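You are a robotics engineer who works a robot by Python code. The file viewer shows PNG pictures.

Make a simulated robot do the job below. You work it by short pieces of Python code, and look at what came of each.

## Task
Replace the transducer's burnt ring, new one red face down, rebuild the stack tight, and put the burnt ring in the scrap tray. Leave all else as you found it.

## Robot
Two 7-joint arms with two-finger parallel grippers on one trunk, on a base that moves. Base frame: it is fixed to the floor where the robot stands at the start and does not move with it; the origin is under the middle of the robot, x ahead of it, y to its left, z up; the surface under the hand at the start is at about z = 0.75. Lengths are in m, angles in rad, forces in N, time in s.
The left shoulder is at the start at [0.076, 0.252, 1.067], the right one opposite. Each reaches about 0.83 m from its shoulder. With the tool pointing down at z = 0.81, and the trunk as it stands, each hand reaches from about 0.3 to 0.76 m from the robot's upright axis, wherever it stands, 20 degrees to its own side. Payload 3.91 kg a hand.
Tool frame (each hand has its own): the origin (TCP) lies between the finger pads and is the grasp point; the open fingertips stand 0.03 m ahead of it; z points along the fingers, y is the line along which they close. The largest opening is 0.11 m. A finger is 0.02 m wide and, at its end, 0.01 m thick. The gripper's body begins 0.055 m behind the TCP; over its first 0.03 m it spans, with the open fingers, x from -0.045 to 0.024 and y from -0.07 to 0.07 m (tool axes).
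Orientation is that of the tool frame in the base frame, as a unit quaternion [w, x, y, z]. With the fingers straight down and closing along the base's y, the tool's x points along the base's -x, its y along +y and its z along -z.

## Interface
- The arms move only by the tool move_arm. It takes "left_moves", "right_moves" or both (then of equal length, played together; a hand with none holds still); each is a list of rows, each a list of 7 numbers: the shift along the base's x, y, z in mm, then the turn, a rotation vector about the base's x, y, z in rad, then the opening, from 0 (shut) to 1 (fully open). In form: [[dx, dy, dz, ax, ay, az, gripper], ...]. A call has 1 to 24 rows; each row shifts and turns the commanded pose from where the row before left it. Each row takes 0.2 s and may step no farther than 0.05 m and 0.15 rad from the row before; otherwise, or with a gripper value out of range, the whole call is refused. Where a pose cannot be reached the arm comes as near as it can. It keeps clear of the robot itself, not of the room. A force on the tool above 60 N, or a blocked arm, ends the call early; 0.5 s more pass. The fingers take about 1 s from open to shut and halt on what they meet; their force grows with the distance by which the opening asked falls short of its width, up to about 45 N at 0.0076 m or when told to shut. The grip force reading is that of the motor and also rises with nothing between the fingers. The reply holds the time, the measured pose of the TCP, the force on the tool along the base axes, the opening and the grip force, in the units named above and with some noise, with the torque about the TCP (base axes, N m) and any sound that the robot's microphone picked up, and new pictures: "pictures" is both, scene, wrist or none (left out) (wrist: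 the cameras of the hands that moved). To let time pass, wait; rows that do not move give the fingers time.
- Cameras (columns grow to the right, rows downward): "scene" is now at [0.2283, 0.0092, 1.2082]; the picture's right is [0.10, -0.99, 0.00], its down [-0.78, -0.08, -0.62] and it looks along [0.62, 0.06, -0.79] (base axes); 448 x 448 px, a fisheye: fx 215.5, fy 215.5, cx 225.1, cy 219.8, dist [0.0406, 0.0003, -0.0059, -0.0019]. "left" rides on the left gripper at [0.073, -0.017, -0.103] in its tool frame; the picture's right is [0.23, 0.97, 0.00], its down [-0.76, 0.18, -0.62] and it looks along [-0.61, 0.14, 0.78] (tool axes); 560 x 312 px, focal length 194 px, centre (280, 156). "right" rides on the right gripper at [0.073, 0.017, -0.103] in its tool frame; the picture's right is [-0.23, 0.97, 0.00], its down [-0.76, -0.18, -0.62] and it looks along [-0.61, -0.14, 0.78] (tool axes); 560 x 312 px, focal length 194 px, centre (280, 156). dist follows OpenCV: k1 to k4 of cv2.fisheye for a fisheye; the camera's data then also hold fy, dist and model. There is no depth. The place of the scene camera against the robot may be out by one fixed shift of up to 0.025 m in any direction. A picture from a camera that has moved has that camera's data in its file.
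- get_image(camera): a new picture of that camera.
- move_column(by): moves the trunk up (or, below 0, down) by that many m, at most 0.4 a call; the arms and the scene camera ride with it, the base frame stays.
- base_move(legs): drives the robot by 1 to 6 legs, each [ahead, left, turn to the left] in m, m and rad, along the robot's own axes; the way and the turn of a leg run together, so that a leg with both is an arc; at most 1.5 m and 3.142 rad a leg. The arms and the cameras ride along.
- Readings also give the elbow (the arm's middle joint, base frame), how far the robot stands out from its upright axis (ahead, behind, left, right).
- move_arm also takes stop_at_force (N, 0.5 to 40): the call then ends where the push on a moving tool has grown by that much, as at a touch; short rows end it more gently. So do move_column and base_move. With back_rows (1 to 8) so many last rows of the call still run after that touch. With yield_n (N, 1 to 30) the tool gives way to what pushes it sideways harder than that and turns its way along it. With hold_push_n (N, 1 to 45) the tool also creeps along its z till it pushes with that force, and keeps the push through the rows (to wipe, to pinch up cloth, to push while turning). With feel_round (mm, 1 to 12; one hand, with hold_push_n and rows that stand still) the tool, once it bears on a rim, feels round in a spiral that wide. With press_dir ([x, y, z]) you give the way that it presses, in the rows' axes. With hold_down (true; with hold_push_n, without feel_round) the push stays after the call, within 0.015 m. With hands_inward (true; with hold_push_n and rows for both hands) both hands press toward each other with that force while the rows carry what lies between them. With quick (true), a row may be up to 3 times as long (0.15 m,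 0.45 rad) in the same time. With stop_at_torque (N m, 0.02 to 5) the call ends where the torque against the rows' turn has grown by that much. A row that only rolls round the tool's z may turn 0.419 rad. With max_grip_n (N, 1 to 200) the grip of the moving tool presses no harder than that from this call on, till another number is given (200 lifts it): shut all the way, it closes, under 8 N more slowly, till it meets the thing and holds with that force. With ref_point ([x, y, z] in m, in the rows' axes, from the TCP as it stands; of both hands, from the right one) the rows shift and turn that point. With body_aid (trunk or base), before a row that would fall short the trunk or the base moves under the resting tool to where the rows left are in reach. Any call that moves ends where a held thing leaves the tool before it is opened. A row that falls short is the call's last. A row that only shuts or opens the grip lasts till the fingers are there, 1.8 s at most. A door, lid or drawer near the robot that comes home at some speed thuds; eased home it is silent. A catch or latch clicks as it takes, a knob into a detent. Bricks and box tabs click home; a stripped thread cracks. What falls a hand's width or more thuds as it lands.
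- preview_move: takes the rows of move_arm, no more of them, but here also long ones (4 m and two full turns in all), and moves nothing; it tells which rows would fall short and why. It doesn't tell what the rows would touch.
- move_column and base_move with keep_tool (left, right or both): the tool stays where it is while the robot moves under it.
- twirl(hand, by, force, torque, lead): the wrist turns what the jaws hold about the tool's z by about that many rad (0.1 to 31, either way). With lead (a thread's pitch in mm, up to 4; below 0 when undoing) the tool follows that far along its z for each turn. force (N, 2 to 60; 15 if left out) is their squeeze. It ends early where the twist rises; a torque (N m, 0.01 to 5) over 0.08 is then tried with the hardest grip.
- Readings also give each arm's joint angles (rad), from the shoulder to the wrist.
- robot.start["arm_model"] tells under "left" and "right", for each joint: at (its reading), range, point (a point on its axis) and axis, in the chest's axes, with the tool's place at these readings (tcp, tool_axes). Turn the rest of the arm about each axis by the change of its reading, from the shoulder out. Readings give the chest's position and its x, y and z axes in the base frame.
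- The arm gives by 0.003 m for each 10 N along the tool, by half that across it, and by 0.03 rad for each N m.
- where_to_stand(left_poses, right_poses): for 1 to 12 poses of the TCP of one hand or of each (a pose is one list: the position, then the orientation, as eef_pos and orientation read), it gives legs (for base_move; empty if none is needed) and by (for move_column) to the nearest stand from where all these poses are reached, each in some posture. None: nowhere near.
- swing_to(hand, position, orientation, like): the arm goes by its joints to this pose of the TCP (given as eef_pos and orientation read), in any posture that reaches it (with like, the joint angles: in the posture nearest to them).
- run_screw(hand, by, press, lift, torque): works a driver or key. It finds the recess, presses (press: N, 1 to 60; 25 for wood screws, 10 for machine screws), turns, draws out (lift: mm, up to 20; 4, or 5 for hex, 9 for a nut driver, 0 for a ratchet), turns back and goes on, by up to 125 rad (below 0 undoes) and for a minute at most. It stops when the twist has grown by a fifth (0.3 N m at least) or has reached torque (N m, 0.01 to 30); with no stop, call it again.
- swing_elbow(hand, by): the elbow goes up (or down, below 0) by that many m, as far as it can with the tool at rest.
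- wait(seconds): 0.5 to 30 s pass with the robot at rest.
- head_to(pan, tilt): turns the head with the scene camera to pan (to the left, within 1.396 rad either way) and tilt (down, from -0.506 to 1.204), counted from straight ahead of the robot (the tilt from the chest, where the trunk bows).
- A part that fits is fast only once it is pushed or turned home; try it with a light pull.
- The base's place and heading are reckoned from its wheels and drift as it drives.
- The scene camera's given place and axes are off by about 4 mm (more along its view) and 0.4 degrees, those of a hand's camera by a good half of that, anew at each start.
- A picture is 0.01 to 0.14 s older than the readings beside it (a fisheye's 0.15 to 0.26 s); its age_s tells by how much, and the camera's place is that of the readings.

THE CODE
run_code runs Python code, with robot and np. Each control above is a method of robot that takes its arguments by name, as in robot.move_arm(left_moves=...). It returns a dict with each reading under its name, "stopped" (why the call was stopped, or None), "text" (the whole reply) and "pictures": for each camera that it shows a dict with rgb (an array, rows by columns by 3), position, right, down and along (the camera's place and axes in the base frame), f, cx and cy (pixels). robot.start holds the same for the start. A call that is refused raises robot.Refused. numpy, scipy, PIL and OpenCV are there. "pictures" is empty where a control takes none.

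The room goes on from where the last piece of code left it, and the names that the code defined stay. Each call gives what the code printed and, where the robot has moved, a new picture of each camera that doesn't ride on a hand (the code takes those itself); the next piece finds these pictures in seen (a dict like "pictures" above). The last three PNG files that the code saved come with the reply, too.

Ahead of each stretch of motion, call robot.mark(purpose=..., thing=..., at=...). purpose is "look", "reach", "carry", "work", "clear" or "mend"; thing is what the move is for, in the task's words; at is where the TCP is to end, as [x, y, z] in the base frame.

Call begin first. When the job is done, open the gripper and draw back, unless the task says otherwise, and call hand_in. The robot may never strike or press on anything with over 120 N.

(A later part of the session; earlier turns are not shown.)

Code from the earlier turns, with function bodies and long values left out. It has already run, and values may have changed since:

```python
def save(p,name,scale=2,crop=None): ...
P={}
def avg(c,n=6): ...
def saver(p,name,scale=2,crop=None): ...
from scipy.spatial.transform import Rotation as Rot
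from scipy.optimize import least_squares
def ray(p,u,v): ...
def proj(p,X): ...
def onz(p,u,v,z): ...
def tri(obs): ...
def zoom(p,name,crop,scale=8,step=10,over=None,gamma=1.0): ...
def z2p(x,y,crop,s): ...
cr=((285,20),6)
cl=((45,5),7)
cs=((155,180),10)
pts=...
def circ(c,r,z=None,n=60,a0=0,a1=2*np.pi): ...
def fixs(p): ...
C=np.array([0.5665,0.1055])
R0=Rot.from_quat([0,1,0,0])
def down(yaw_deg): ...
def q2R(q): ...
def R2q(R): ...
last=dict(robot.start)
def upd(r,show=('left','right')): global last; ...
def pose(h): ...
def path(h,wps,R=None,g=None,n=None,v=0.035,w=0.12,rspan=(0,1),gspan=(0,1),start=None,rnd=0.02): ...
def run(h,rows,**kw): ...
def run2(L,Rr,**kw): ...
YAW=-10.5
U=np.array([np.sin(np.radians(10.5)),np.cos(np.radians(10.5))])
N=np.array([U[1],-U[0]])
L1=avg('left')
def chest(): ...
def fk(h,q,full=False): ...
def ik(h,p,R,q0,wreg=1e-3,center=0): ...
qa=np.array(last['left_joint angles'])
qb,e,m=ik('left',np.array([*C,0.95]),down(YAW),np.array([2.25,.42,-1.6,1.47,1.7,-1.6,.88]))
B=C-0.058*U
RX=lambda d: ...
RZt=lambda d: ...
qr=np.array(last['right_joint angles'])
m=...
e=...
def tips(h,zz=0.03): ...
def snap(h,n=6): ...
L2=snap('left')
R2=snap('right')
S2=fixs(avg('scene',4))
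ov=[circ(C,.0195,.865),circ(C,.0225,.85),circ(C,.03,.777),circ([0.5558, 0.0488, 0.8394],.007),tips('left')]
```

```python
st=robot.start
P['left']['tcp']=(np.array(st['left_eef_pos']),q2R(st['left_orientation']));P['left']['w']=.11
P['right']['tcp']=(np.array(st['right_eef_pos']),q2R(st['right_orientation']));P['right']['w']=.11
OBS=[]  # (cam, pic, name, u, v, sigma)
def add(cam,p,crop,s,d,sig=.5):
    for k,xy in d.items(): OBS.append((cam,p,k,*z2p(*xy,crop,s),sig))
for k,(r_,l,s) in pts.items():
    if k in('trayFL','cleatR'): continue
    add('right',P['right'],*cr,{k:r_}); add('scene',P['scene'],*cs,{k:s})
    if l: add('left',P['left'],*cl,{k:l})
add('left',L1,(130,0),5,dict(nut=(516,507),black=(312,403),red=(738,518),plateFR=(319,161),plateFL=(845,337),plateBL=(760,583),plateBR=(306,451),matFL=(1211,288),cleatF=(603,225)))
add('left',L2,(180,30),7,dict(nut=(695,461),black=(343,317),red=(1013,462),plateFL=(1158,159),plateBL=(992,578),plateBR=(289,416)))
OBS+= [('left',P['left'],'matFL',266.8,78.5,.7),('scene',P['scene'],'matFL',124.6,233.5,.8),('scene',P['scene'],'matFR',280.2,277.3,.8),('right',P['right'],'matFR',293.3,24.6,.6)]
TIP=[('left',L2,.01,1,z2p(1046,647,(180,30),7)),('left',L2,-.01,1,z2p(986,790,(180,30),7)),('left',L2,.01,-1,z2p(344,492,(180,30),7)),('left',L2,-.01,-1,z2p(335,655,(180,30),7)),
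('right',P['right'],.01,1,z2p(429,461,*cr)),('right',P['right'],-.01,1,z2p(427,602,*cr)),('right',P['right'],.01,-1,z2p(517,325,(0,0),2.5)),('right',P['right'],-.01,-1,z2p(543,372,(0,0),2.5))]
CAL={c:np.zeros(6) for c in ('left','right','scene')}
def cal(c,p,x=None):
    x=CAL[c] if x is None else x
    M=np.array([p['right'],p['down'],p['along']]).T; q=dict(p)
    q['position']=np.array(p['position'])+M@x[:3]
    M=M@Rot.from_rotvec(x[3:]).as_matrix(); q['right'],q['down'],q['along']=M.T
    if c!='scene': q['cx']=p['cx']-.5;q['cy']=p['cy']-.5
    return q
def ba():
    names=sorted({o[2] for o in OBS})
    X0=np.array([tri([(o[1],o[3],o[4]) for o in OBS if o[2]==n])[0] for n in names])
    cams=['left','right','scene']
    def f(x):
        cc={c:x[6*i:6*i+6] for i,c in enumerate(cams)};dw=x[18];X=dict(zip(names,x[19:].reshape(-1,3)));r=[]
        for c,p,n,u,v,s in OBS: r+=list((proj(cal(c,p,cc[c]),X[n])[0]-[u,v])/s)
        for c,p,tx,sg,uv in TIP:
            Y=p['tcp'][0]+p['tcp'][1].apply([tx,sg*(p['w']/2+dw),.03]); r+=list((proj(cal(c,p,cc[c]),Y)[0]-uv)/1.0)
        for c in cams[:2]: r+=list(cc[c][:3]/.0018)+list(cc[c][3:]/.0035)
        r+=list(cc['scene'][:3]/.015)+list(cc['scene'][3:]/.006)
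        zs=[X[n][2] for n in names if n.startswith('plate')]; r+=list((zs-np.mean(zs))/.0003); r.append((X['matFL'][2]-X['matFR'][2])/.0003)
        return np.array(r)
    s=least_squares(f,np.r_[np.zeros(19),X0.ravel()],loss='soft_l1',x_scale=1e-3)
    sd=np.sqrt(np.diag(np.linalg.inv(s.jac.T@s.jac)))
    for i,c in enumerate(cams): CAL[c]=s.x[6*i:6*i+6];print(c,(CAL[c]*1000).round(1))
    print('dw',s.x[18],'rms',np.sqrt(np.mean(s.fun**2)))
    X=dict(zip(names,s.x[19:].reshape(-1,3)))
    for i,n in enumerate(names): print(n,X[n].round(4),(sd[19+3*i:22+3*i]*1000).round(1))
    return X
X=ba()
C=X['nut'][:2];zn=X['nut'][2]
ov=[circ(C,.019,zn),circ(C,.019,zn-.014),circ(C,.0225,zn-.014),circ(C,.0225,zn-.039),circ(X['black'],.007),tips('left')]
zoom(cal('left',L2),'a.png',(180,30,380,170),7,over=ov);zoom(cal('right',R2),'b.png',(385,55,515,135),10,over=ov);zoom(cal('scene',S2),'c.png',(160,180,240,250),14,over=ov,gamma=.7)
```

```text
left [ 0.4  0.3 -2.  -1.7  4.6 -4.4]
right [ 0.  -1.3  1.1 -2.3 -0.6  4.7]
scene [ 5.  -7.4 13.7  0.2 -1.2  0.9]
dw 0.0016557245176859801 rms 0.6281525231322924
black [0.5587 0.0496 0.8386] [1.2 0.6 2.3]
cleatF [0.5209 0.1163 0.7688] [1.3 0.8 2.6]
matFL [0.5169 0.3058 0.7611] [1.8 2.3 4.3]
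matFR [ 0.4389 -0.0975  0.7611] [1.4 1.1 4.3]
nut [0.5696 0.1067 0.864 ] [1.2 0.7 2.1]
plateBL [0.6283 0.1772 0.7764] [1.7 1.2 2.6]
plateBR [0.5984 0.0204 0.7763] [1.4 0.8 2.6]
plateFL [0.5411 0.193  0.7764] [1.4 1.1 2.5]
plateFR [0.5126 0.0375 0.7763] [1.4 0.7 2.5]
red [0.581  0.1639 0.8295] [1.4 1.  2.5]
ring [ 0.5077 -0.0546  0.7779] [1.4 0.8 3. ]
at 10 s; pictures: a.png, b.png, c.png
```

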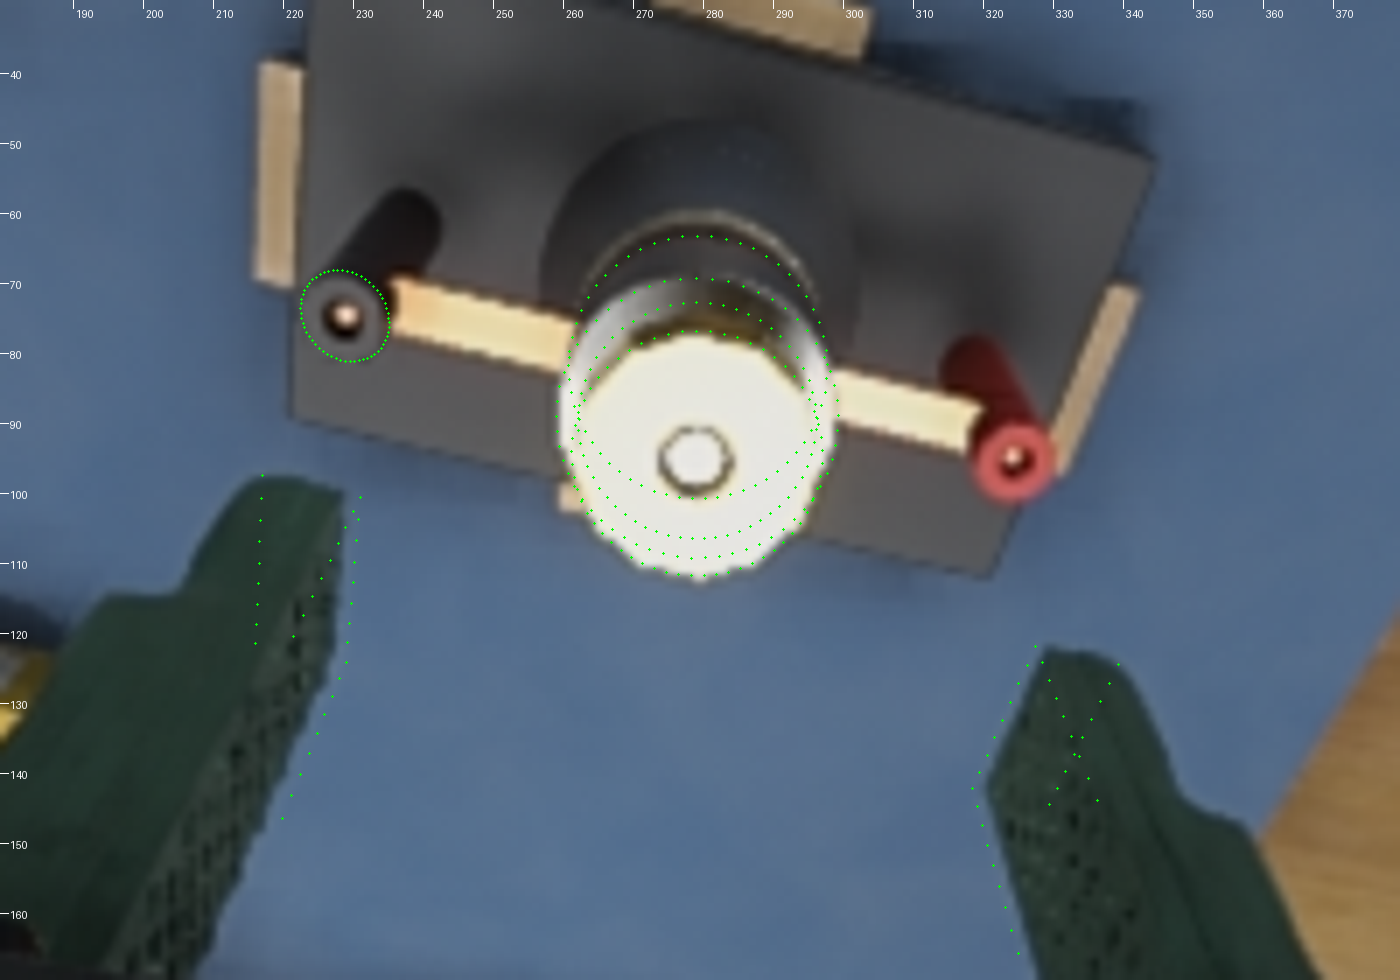

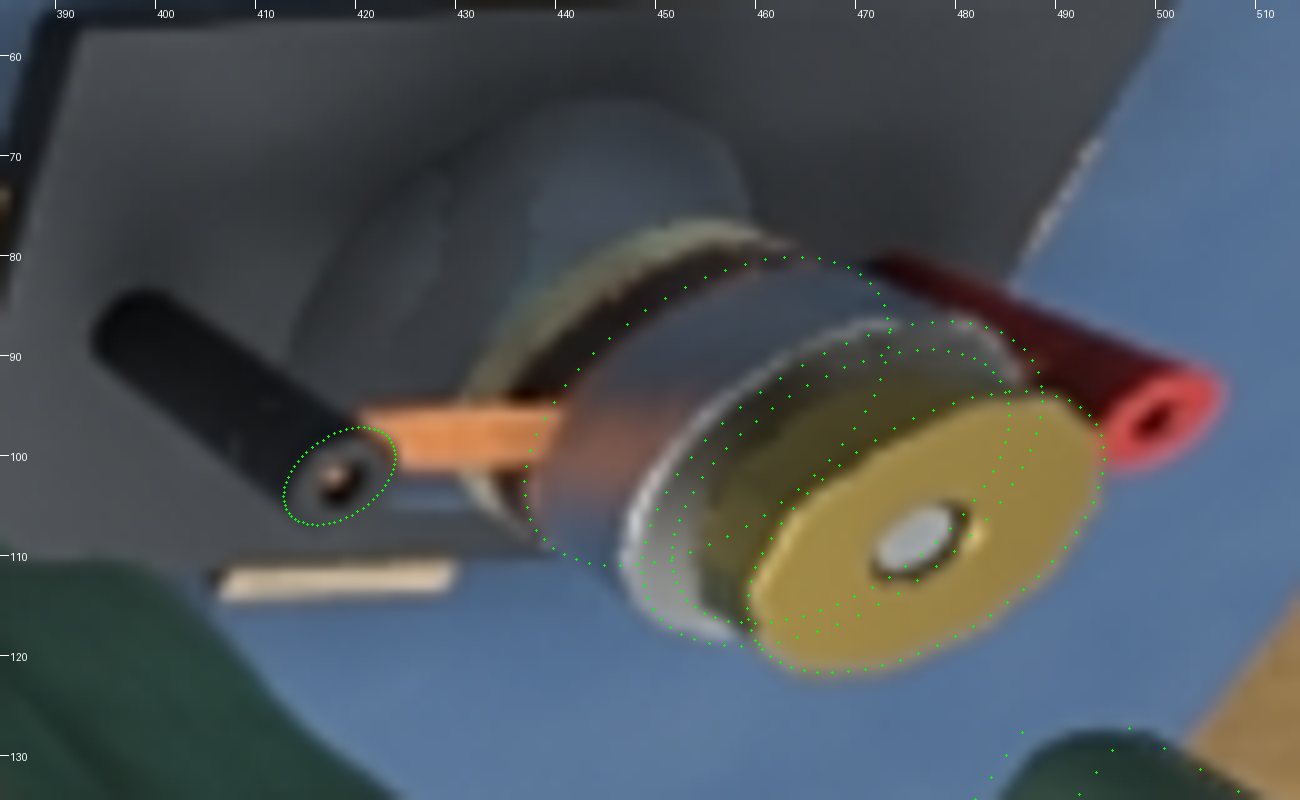

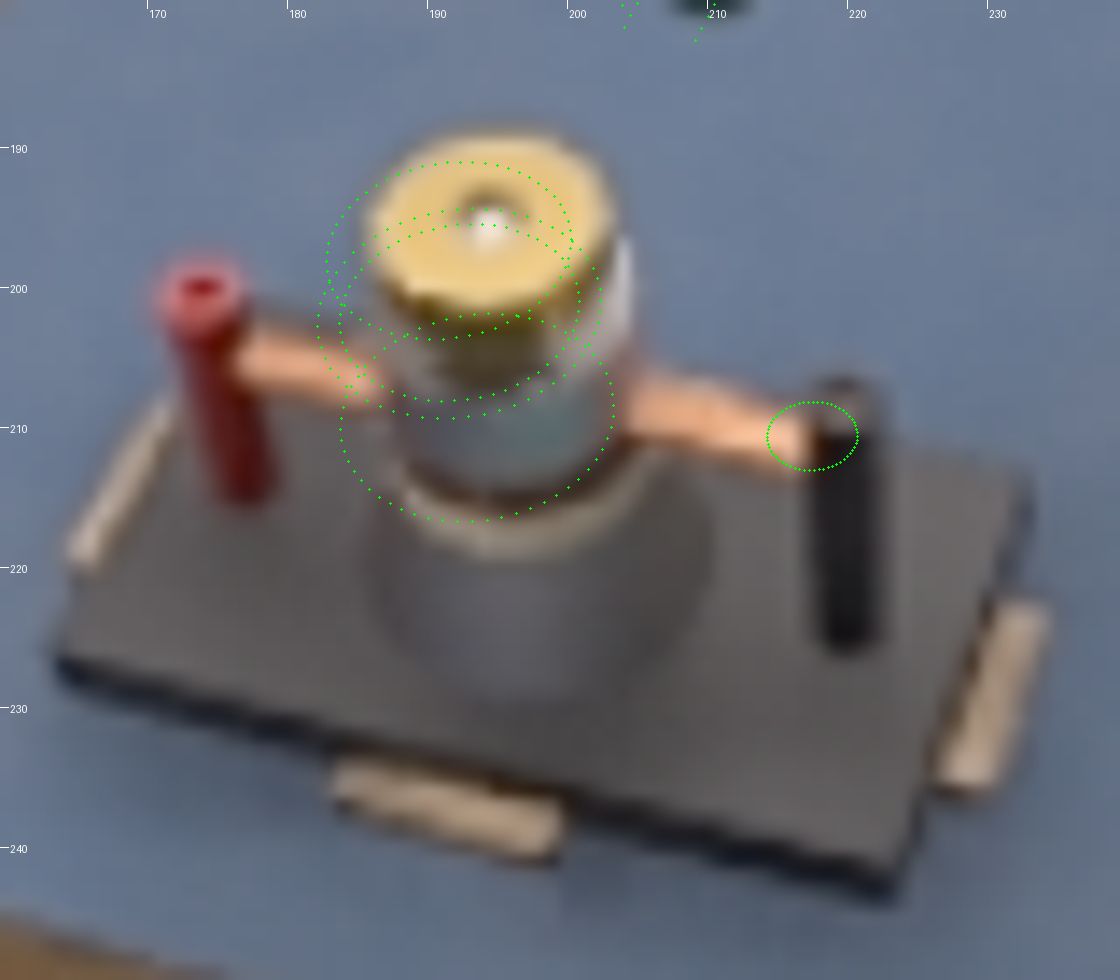

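```python
def chk(h,rows):
    pv=robot.preview_move(**{h+'_moves':rows})
    if 'fall short:' in pv['text']: raise RuntimeError(pv['text'])
    return rows
def mv(h,wps,R=None,g=None,kw={},extra=0,**k):
    rows=path(h,wps,R,g,**k); rows+= [[0,0,0,0,0,0,rows[-1][6]]]*extra
    return run(h,chk(h,rows),**kw)
YAW=-10.8
U=np.array([np.sin(np.radians(-YAW)),np.cos(np.radians(-YAW))]);N=np.array([U[1],-U[0]])
print(robot.preview_move(left_moves=path('left',[[*C,.884]],down(YAW),.48))['text'])
robot.mark(purpose='reach',thing="the transducer's nut",at=[*C,0.884])
mv('left',[[*C,.884]],down(YAW),.48,n=5)
L3=snap('left');R3=snap('right');S3=avg('scene',4)
ov=[circ(C,.019,zn),circ(C,.0225,zn-.014),circ(X['black'],.007),tips('left')]
zoom(cal('left',L3),'a.png',(180,50,380,190),7,over=ov);zoom(cal('right',R3),'b.png',(395,55,535,145),10,over=ov);zoom(cal('scene',S3),'c.png',(160,170,240,240),14,over=ov,gamma=.7)
```

```text
every row is in reach
t 11.1 stopped: None
  left [0.5686 0.1065 0.8842] rot [ -0.2   0.  -10.7] F [-0.5, 0.4, -0.2] T [0.01, 0.02, -0.01] w 0.054 g 0.3
   left joints allow a turn about the tool's z of : [3.84, -2.094]
at 11 s; pictures: scene, a.png, b.png, c.png
```

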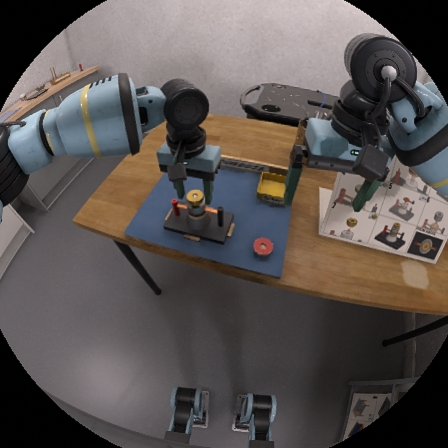

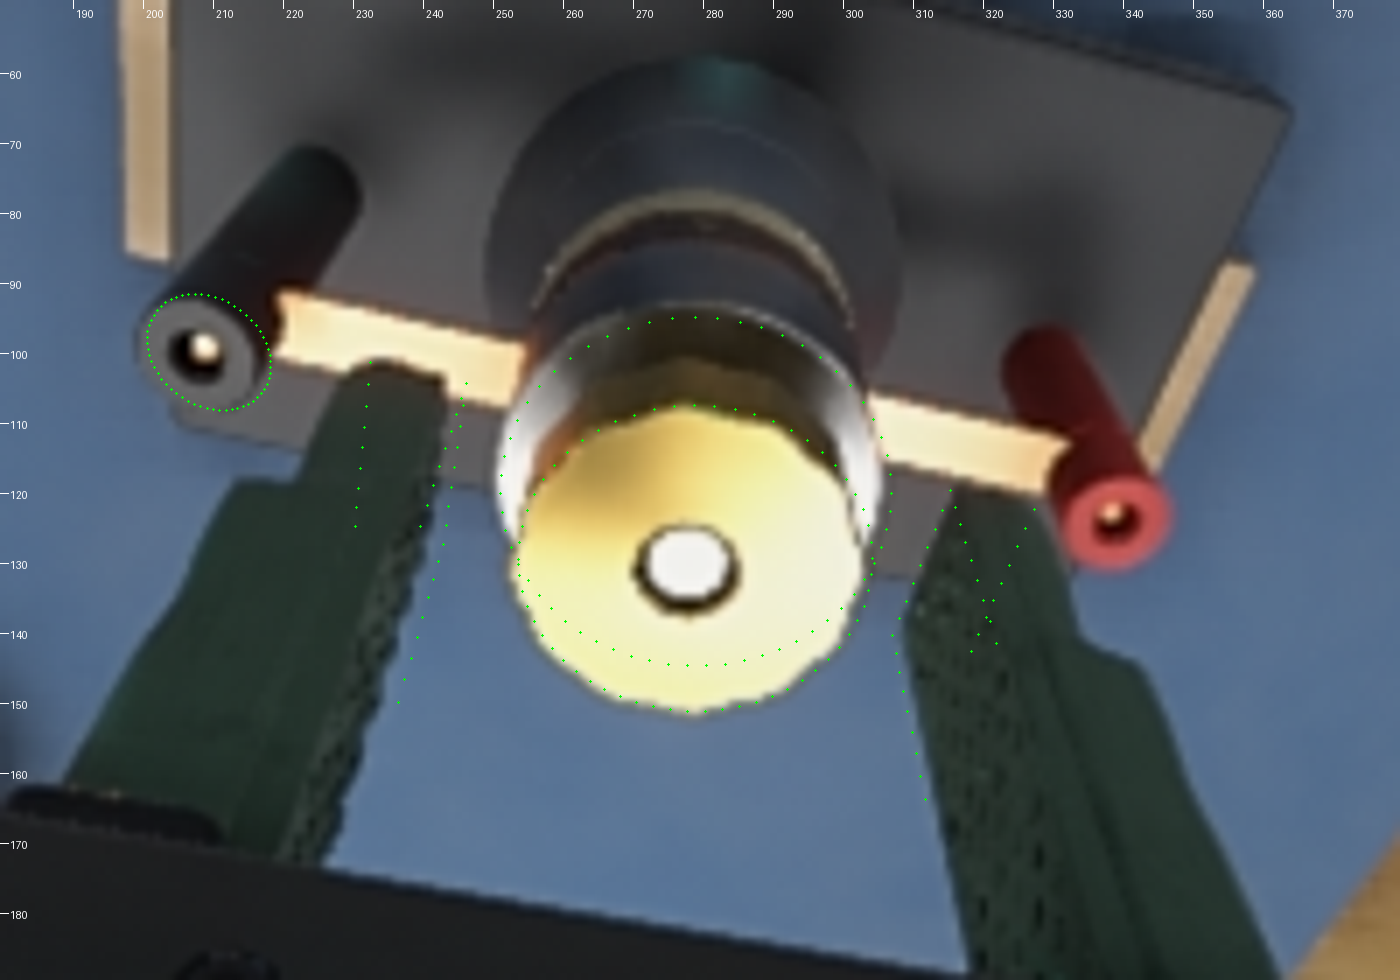

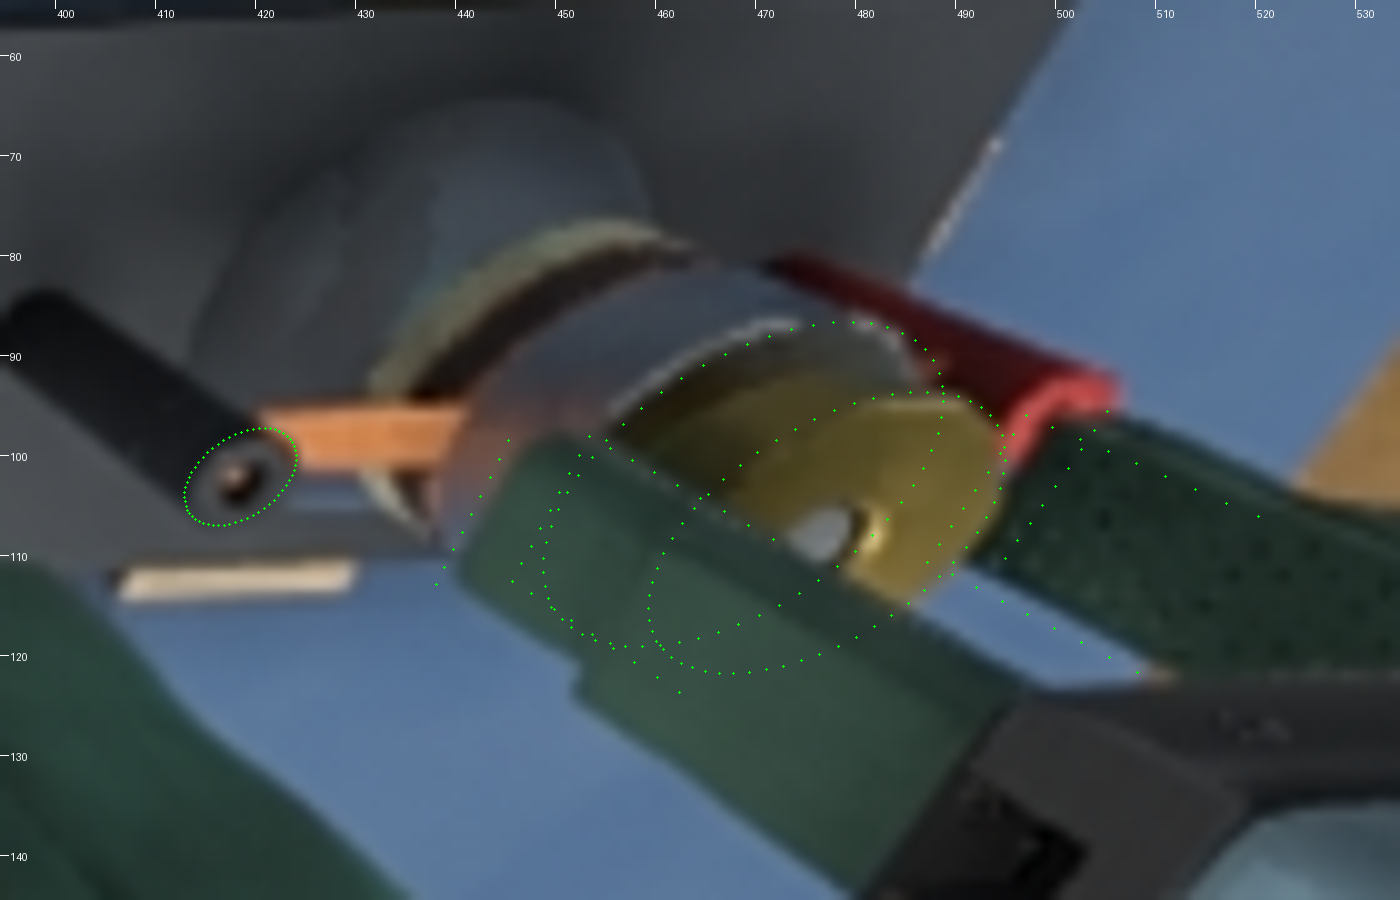

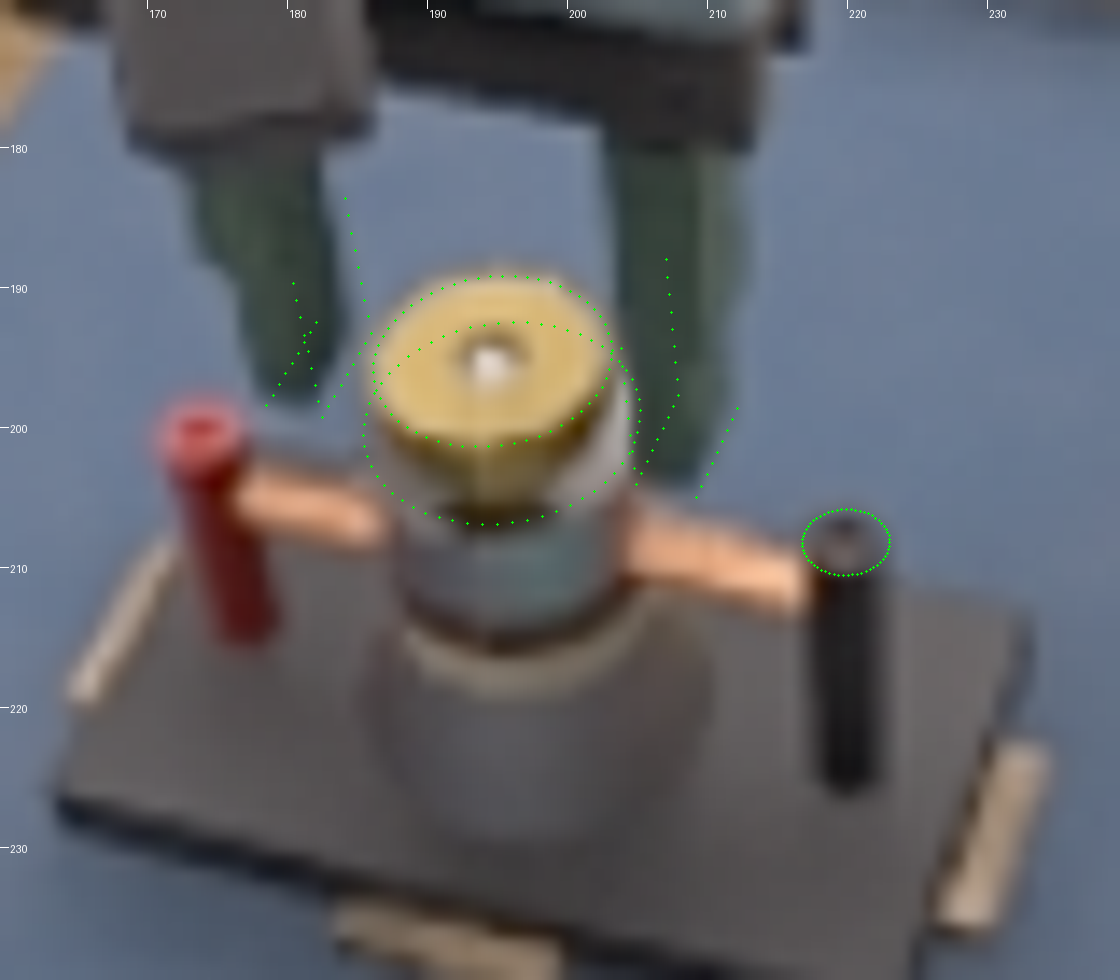

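```python
add('left',L3,(180,50),7,dict(nut=(688,570),black=(203,352),red=(1117,523),plateFL=(1293,112),plateBR=(170,425)))
X=ba();C=X['nut'][:2];zn=X['nut'][2]
robot.mark(purpose='work',thing="the transducer's nut",at=[*C,0.886])
r=upd(robot.twirl(hand='left',by=-6.28,force=20,torque=1.2,lead=-1.5),('left',));print(r['text'])
L4=snap('left');R4=snap('right');S4=avg('scene',4)
ov=[circ(C,.019,zn),circ(C,.0225,zn-.014),circ(X['black'],.007),tips('left')]
zoom(cal('left',L4),'a.png',(180,50,380,190),7,over=ov);zoom(cal('right',R4),'b.png',(395,55,535,145),10,over=ov);zoom(cal('scene',S4),'c.png',(160,170,240,240),14,over=ov,gamma=.7)
```

```text
left [ 0.9  0.5 -1.8  0.2  2.1 -6. ]
right [ 0.  -1.2  1.2 -2.  -0.5  4.1]
scene [ 5.3 -7.5 13.8  0.1 -1.2  0.2]
dw 0.0016217772546226411 rms 0.6597886224126124
black [0.5583 0.0492 0.8392] [1.1 0.5 2.1]
cleatF [0.5205 0.1157 0.7696] [1.2 0.7 2.4]
matFL [0.5165 0.3047 0.7619] [1.8 2.  4.2]
matFR [ 0.4387 -0.0977  0.7619] [1.3 1.  4.2]
nut [0.5692 0.1062 0.8644] [1.2 0.5 2. ]
plateBL [0.6276 0.1765 0.7771] [1.6 1.  2.3]
plateBR [0.5981 0.0195 0.7771] [1.3 0.9 2.3]
plateFL [0.5404 0.1921 0.7771] [1.2 0.9 2.3]
plateFR [0.5122 0.037  0.7771] [1.3 0.7 2.3]
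red [0.5804 0.1634 0.8296] [1.3 0.8 2.3]
ring [ 0.507  -0.055   0.7796] [1.3 0.8 2.7]
t 29.6 stopped: None
  left [0.5718 0.1055 0.8879] rot [  0.5   0.1 -10.7] F [-0.4, 0.4, -0.1] T [0.02, -0.01, 0.01] w 0.0556 g 0.1
   left_mean force : [-0.59, -0.2, -1.17]
   right_mean force : [-0.27, -0.05, 0.24]
   fingers rolled : -6.283
   strokes : 4
time: 29.6
left_eef_pos: [0.5718, 0.1055, 0.8879]
left_orientation: [-0.001, 0.093, 0.996, 0.004]
left_wrist_force: [-0.4, 0.4, -0.1]
left_mean force: [-0.59, -0.2, -1.17]
left_wrist_torque: [0.02, -0.01, 0.01]
left_gripper_width: 0.0556
left_finger_force: 0.1
left_joint angles: [1.944, 0.379, -1.257, 1.461, 1.367, -1.799, 0.846]
left_elbow: [0.3922, 0.351, 1.016]
right_eef_pos: [0.4806, -0.1277, 0.9901]
right_orientation: [0.0, -0.001, 1.0, 0.0]
right_wrist_force: [0.5, 0.1, -0.9]
right_mean force: [-0.27, -0.05, 0.24]
right_wrist_torque: [-0.03, 0.01, 0.01]
right_gripper_width: 0.1099
right_finger_force: 0.1
right_joint angles: [2.032, 0.501, -1.096, 1.826, -1.548, 2.005, -1.833]
right_elbow: [0.381, -0.3909, 1.0542]
trunk travel left (down, up): [-0.33, 0.185]
robot x, y, heading: [0.0001, -0.0033, -0.004]
stands out: [0.623, 0.311, 0.424, 0.461]
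chest position: [0.0579, -0.0004, 1.077]
chest axes: [[0.8481, 0.0, -0.5298], [0.0, 1.0, 0.0], [0.5298, 0.0, 0.8481]]
head pan, tilt: [0.101, 0.904]
fingers rolled: -6.283
strokes: 4
at 30 s; pictures: scene, a.png, b.png, c.png
```

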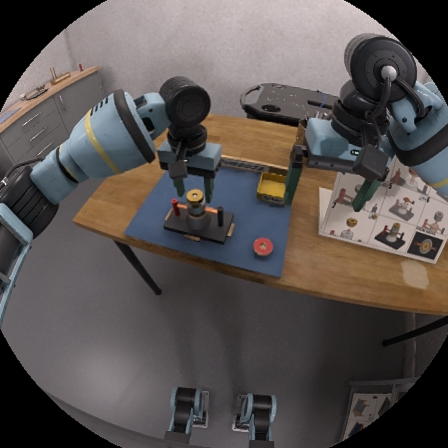

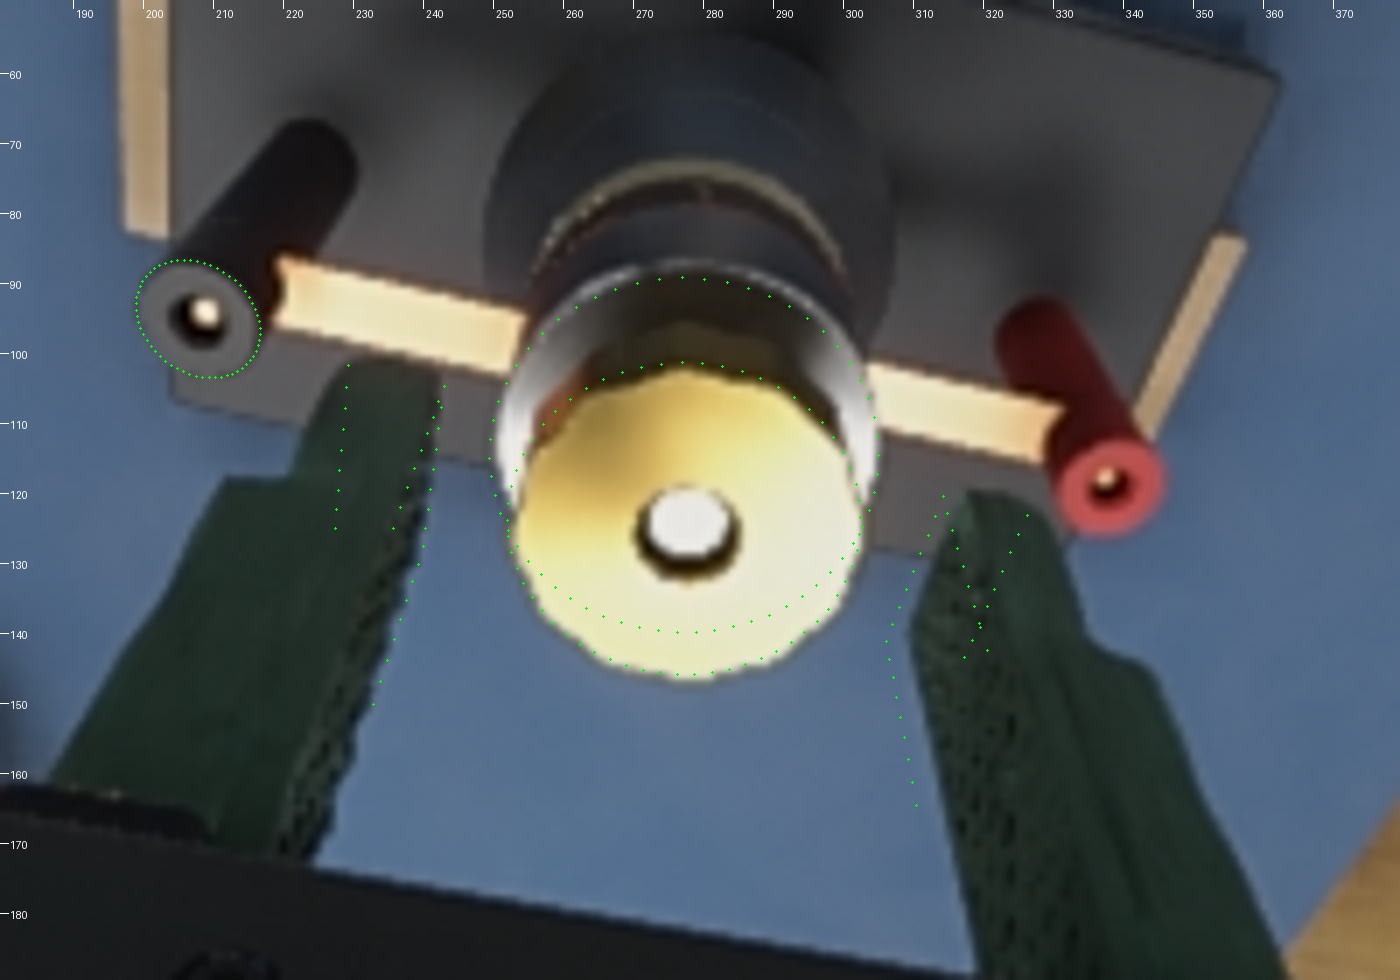

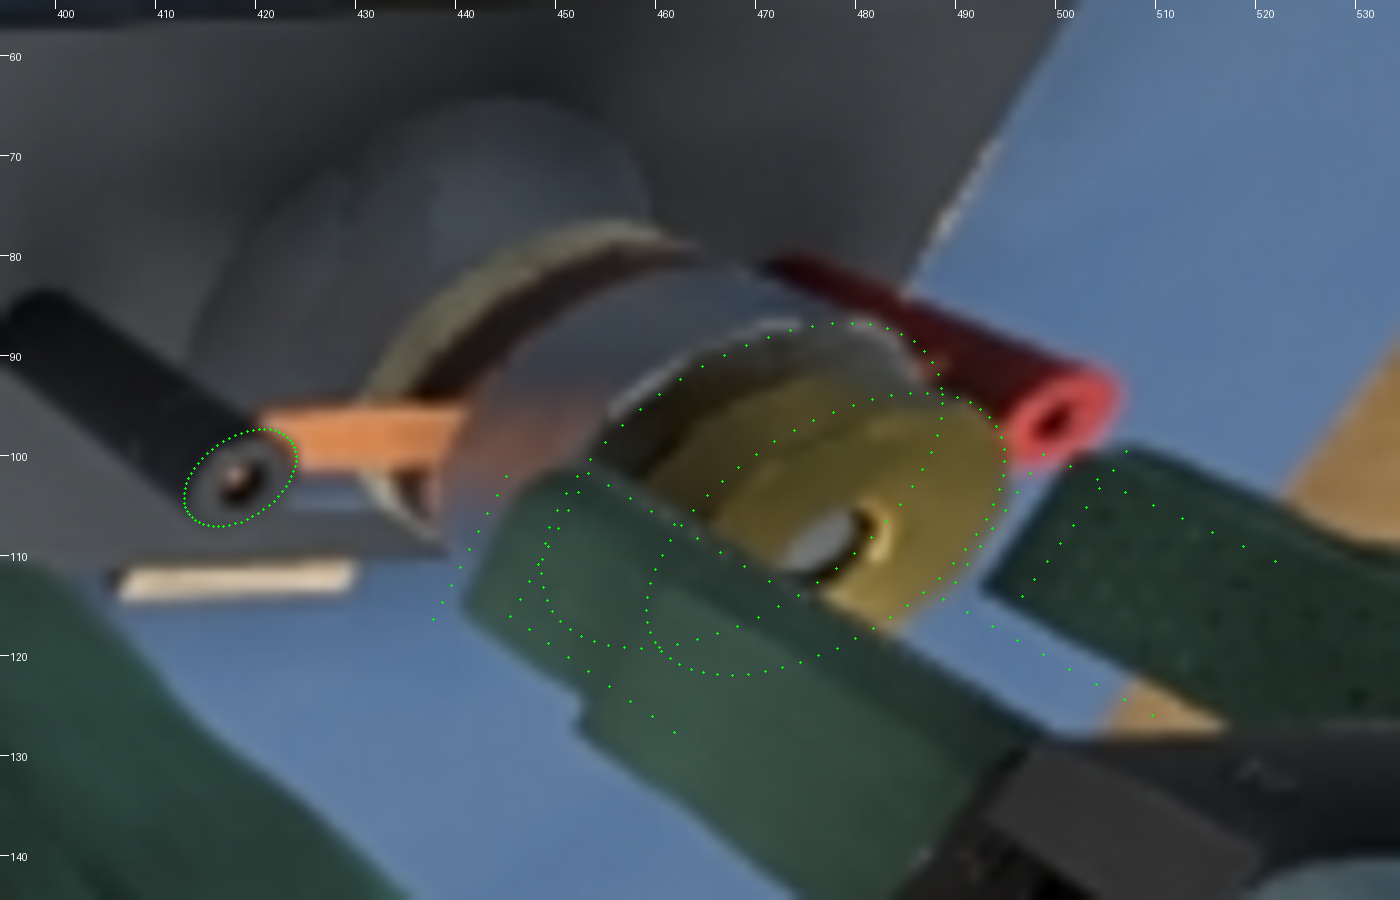

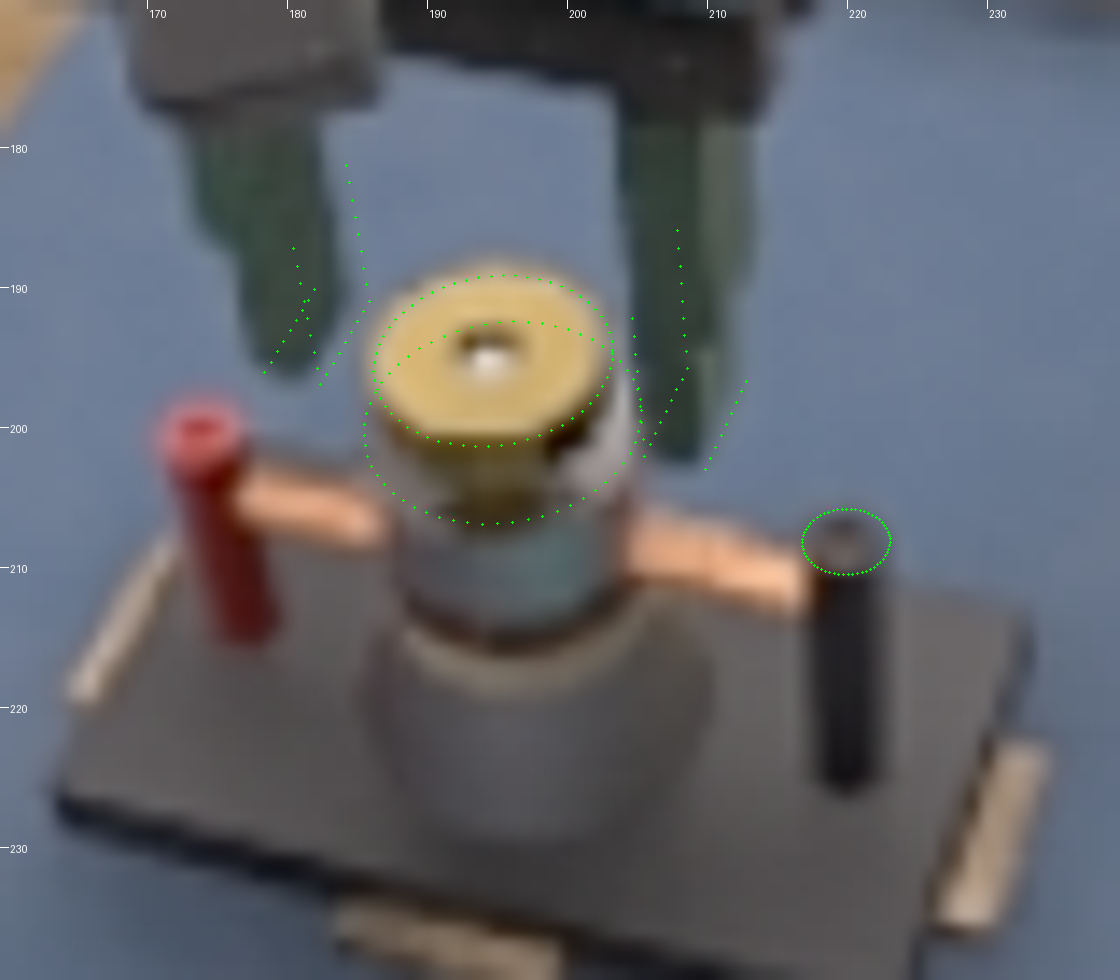

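```python
from scipy.ndimage import map_coordinates
def edgepts(p,c,r,feat,angs,span=.003,axes=None,sign=-1):
    im=feat(np.asarray(p['rgb'],float)); out=[]
    e1,e2=(np.array([1.,0,0]),np.array([0,1.,0])) if axes is None else axes
    for a in np.radians(angs):
        rr=np.linspace(r-span,r+span,61); uv=proj(p,np.array(c)+np.outer(rr,np.cos(a)*e1+np.sin(a)*e2))
        val=map_coordinates(im,[uv[:,1],uv[:,0]],order=3); g=sign*np.gradient(val); i=np.argmax(g)
        if 3<i<57:
            w=np.clip(g-0.5*g[i],0,None); w[np.abs(np.arange(61)-i)>15]=0
            out.append((w@uv)/w.sum())
    return np.array(out)
def fitc(p,uv,z,r=None):
    Y=np.array([onz(p,u,v,z)[:2] for u,v in uv])
    f=lambda x:(np.linalg.norm(Y-x[:2],axis=1)-(x[2] if r is None else r))*1000
    s=least_squares(f,[*Y.mean(0),.02],loss='soft_l1',f_scale=.3)
    return s.x.round(5),round(float(np.median(np.abs(s.fun))),2)
yel=lambda im:im[...,0]-im[...,2]
for nm,p in (('R2',R2),('R3',R3),('R4',R4)):
    q=cal('right',p);uv=edgepts(q,[*C,zn],.019,yel,np.arange(20,95,4),span=.004)
    s=least_squares(lambda z:[(np.linalg.norm(onz(q,u,v,z[0])[:2]-C)-.0187)*1000 for u,v in uv],[zn],loss='soft_l1');print(nm,s.x,len(uv))
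for nm,p,z in (('L2',L2,zn),('L3',L3,zn),('L4',L4,zn+.0014)):
    q=cal('left',p);uv=edgepts(q,[*C,z],.019,lambda im:im[...,0],np.r_[-80:80:5,130:210:5]);print(nm,fitc(q,uv,z),p['tcp'][0])
```

```text
R2 [0.86504541] 19
R3 [0.86501427] 13
R4 [0.86605884] 15
L2 (array([0.56962, 0.1063 , 0.01863]), 0.17) [0.5663 0.1061 0.9595]
L3 (array([0.56952, 0.10595, 0.01854]), 0.17) [0.5686 0.1065 0.8842]
L4 (array([0.56918, 0.10668, 0.01849]), 0.18) [0.5718 0.1055 0.8879]
at 30 s; pictures: none, as the robot has not moved
```

```python
C=np.array([.5694,.1063])
robot.mark(purpose='work',thing="the transducer's nut",at=[*C,0.893])
mv('left',[[*C,.8852]],down(YAW),.42,n=2)
r=upd(robot.twirl(hand='left',by=-31,force=15,lead=-1.25),('left',))
def look3(ov,crl=(180,50,380,190),crr=(395,55,535,145),crs=(160,170,240,240)):
    global Lx,Rx,Sx
    Lx=snap('left');Rx=snap('right');Sx=avg('scene',4)
    for c,p,n,k in (('left',Lx,'a.png',crl),('right',Rx,'b.png',crr),('scene',Sx,'c.png',crs)):
        if k: zoom(cal(c,p),n,k,max(2,int(1100/(k[2]-k[0]))),over=ov,gamma=.7 if c=='scene' else .85,step=10 if k[2]-k[0]<260 else 40)
look3([circ(C,.019,zn),circ(C,.0225,zn-.014),tips('left')])
```

```text
t 30.3 stopped: None
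  left [0.568  0.1072 0.8864] rot [  0.    0.1 -10.8] F [0.5, -0.3, -0.2] T [0.0, 0.0, 0.0] w 0.0466 g 0.0
   left joints allow a turn about the tool's z of : [3.84, -2.094]
t 105.9 stopped: it turns too hard, or the strokes slip, at about 0.88 N m
  left [0.5704 0.1064 0.8898] rot [  0.1  -0.2 -76.9] F [-0.3, 0.2, 0.6] T [0.02, 0.01, -0.01] w 0.0559 g 0.0
   left_mean force : [0.22, -0.14, -0.21]
   right_mean force : [0.4, 0.17, -0.06]
   fingers rolled : -21.625
   strokes : 12
at 106 s; pictures: scene, a.png, b.png, c.png
```

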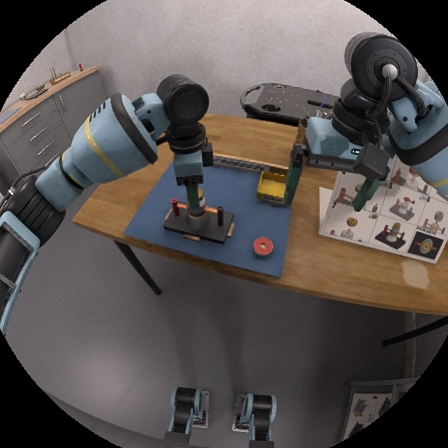

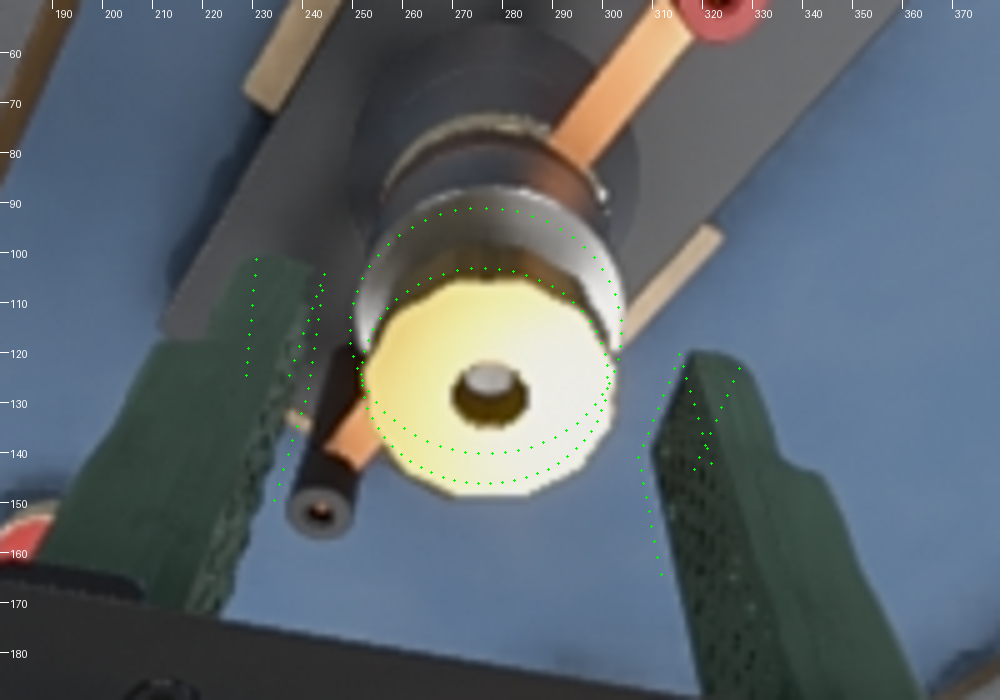

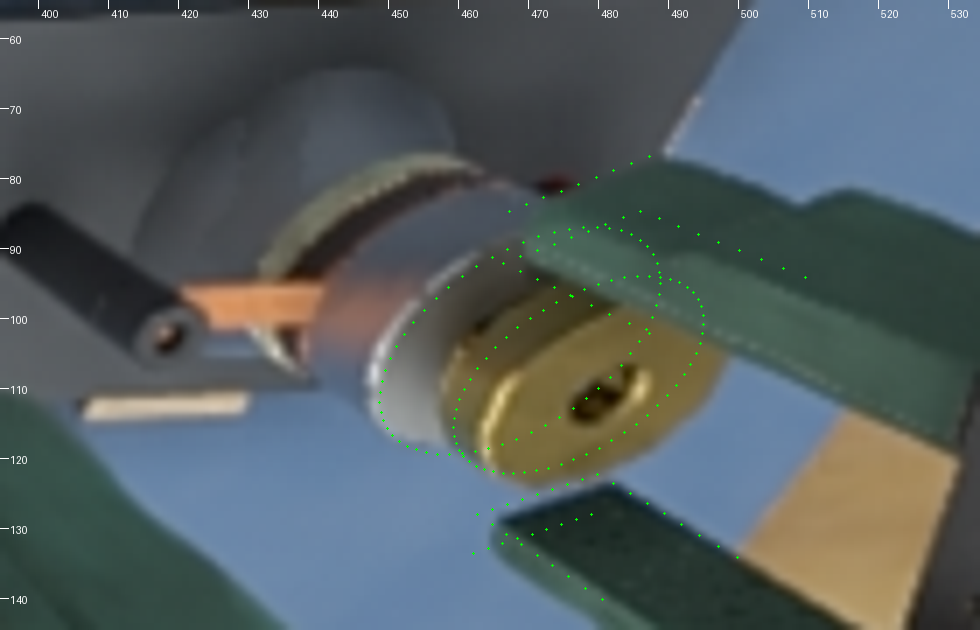

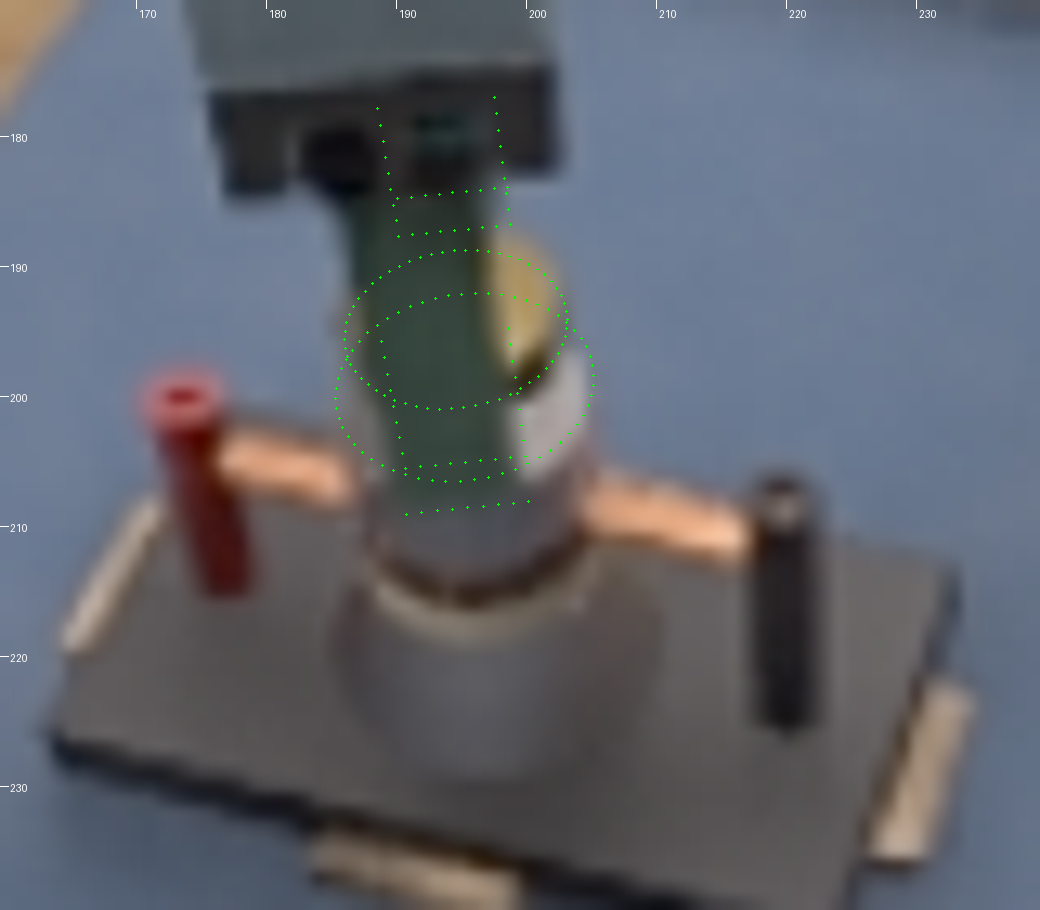

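```python
print(r['text'])
L5,R5,S5=Lx,Rx,Sx
q=cal('right',R5);uv=edgepts(q,[*C,zn+.005],.019,yel,np.arange(0,95,4),span=.004)
s=least_squares(lambda z:[(np.linalg.norm(onz(q,u,v,z[0])[:2]-C)-.0187)*1000 for u,v in uv],[zn],loss='soft_l1');print(s.x,len(uv))
z=zn+.005;q=cal('left',L5);uv=edgepts(q,[*C,z],.019,lambda im:im[...,0],np.r_[-150:10:5,70:150:5]);print(fitc(q,uv,z),L5['tcp'][0])
ov=[circ(C,.0187,z),circ(X['black'],.007),circ(X['red'],.007),np.array([X[k] for k in X])]
zoom(cal('left',L5),'a.png',(170,0,390,190),6,over=ov)
zoom(cal('right',R5),'b.png',(360,35,535,145),8,over=ov)
zoom(cal('right',R2),'c.png',(360,35,535,145),8,over=ov)
```

```text
time: 105.9
left_eef_pos: [0.5704, 0.1064, 0.8898]
left_orientation: [0.002, 0.622, 0.783, 0.001]
left_wrist_force: [-0.3, 0.2, 0.6]
left_mean force: [0.22, -0.14, -0.21]
left_wrist_torque: [0.02, 0.01, -0.01]
left_gripper_width: 0.0559
left_finger_force: 0.0
left_joint angles: [1.874, 0.358, -1.136, 1.471, 1.285, -1.876, -0.325]
left_elbow: [0.3894, 0.3407, 0.9957]
right_eef_pos: [0.4806, -0.1277, 0.9901]
right_orientation: [0.0, -0.001, 1.0, 0.0]
right_wrist_force: [-0.6, 0.0, 0.2]
right_mean force: [0.4, 0.17, -0.06]
right_wrist_torque: [0.02, 0.0, 0.05]
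right_gripper_width: 0.1099
right_finger_force: 0.1
right_joint angles: [2.037, 0.501, -1.094, 1.826, -1.545, 2.009, -1.831]
right_elbow: [0.3794, -0.3891, 1.0511]
trunk travel left (down, up): [-0.328, 0.186]
robot x, y, heading: [0.0001, -0.0033, -0.004]
stands out: [0.631, 0.311, 0.421, 0.461]
chest position: [0.0595, -0.0008, 1.0757]
chest axes: [[0.8472, 0.0, -0.5312], [0.0, 1.0, 0.0], [0.5312, 0.0, 0.8472]]
head pan, tilt: [0.101, 0.904]
fingers rolled: -21.625
strokes: 12
stopped: it turns too hard, or the strokes slip, at about 0.88 N m
[0.87046705] 24
(array([0.5699 , 0.10736, 0.01874]), 0.21) [0.5704 0.1064 0.8898]
at 106 s; pictures: a.png, b.png, c.png
```

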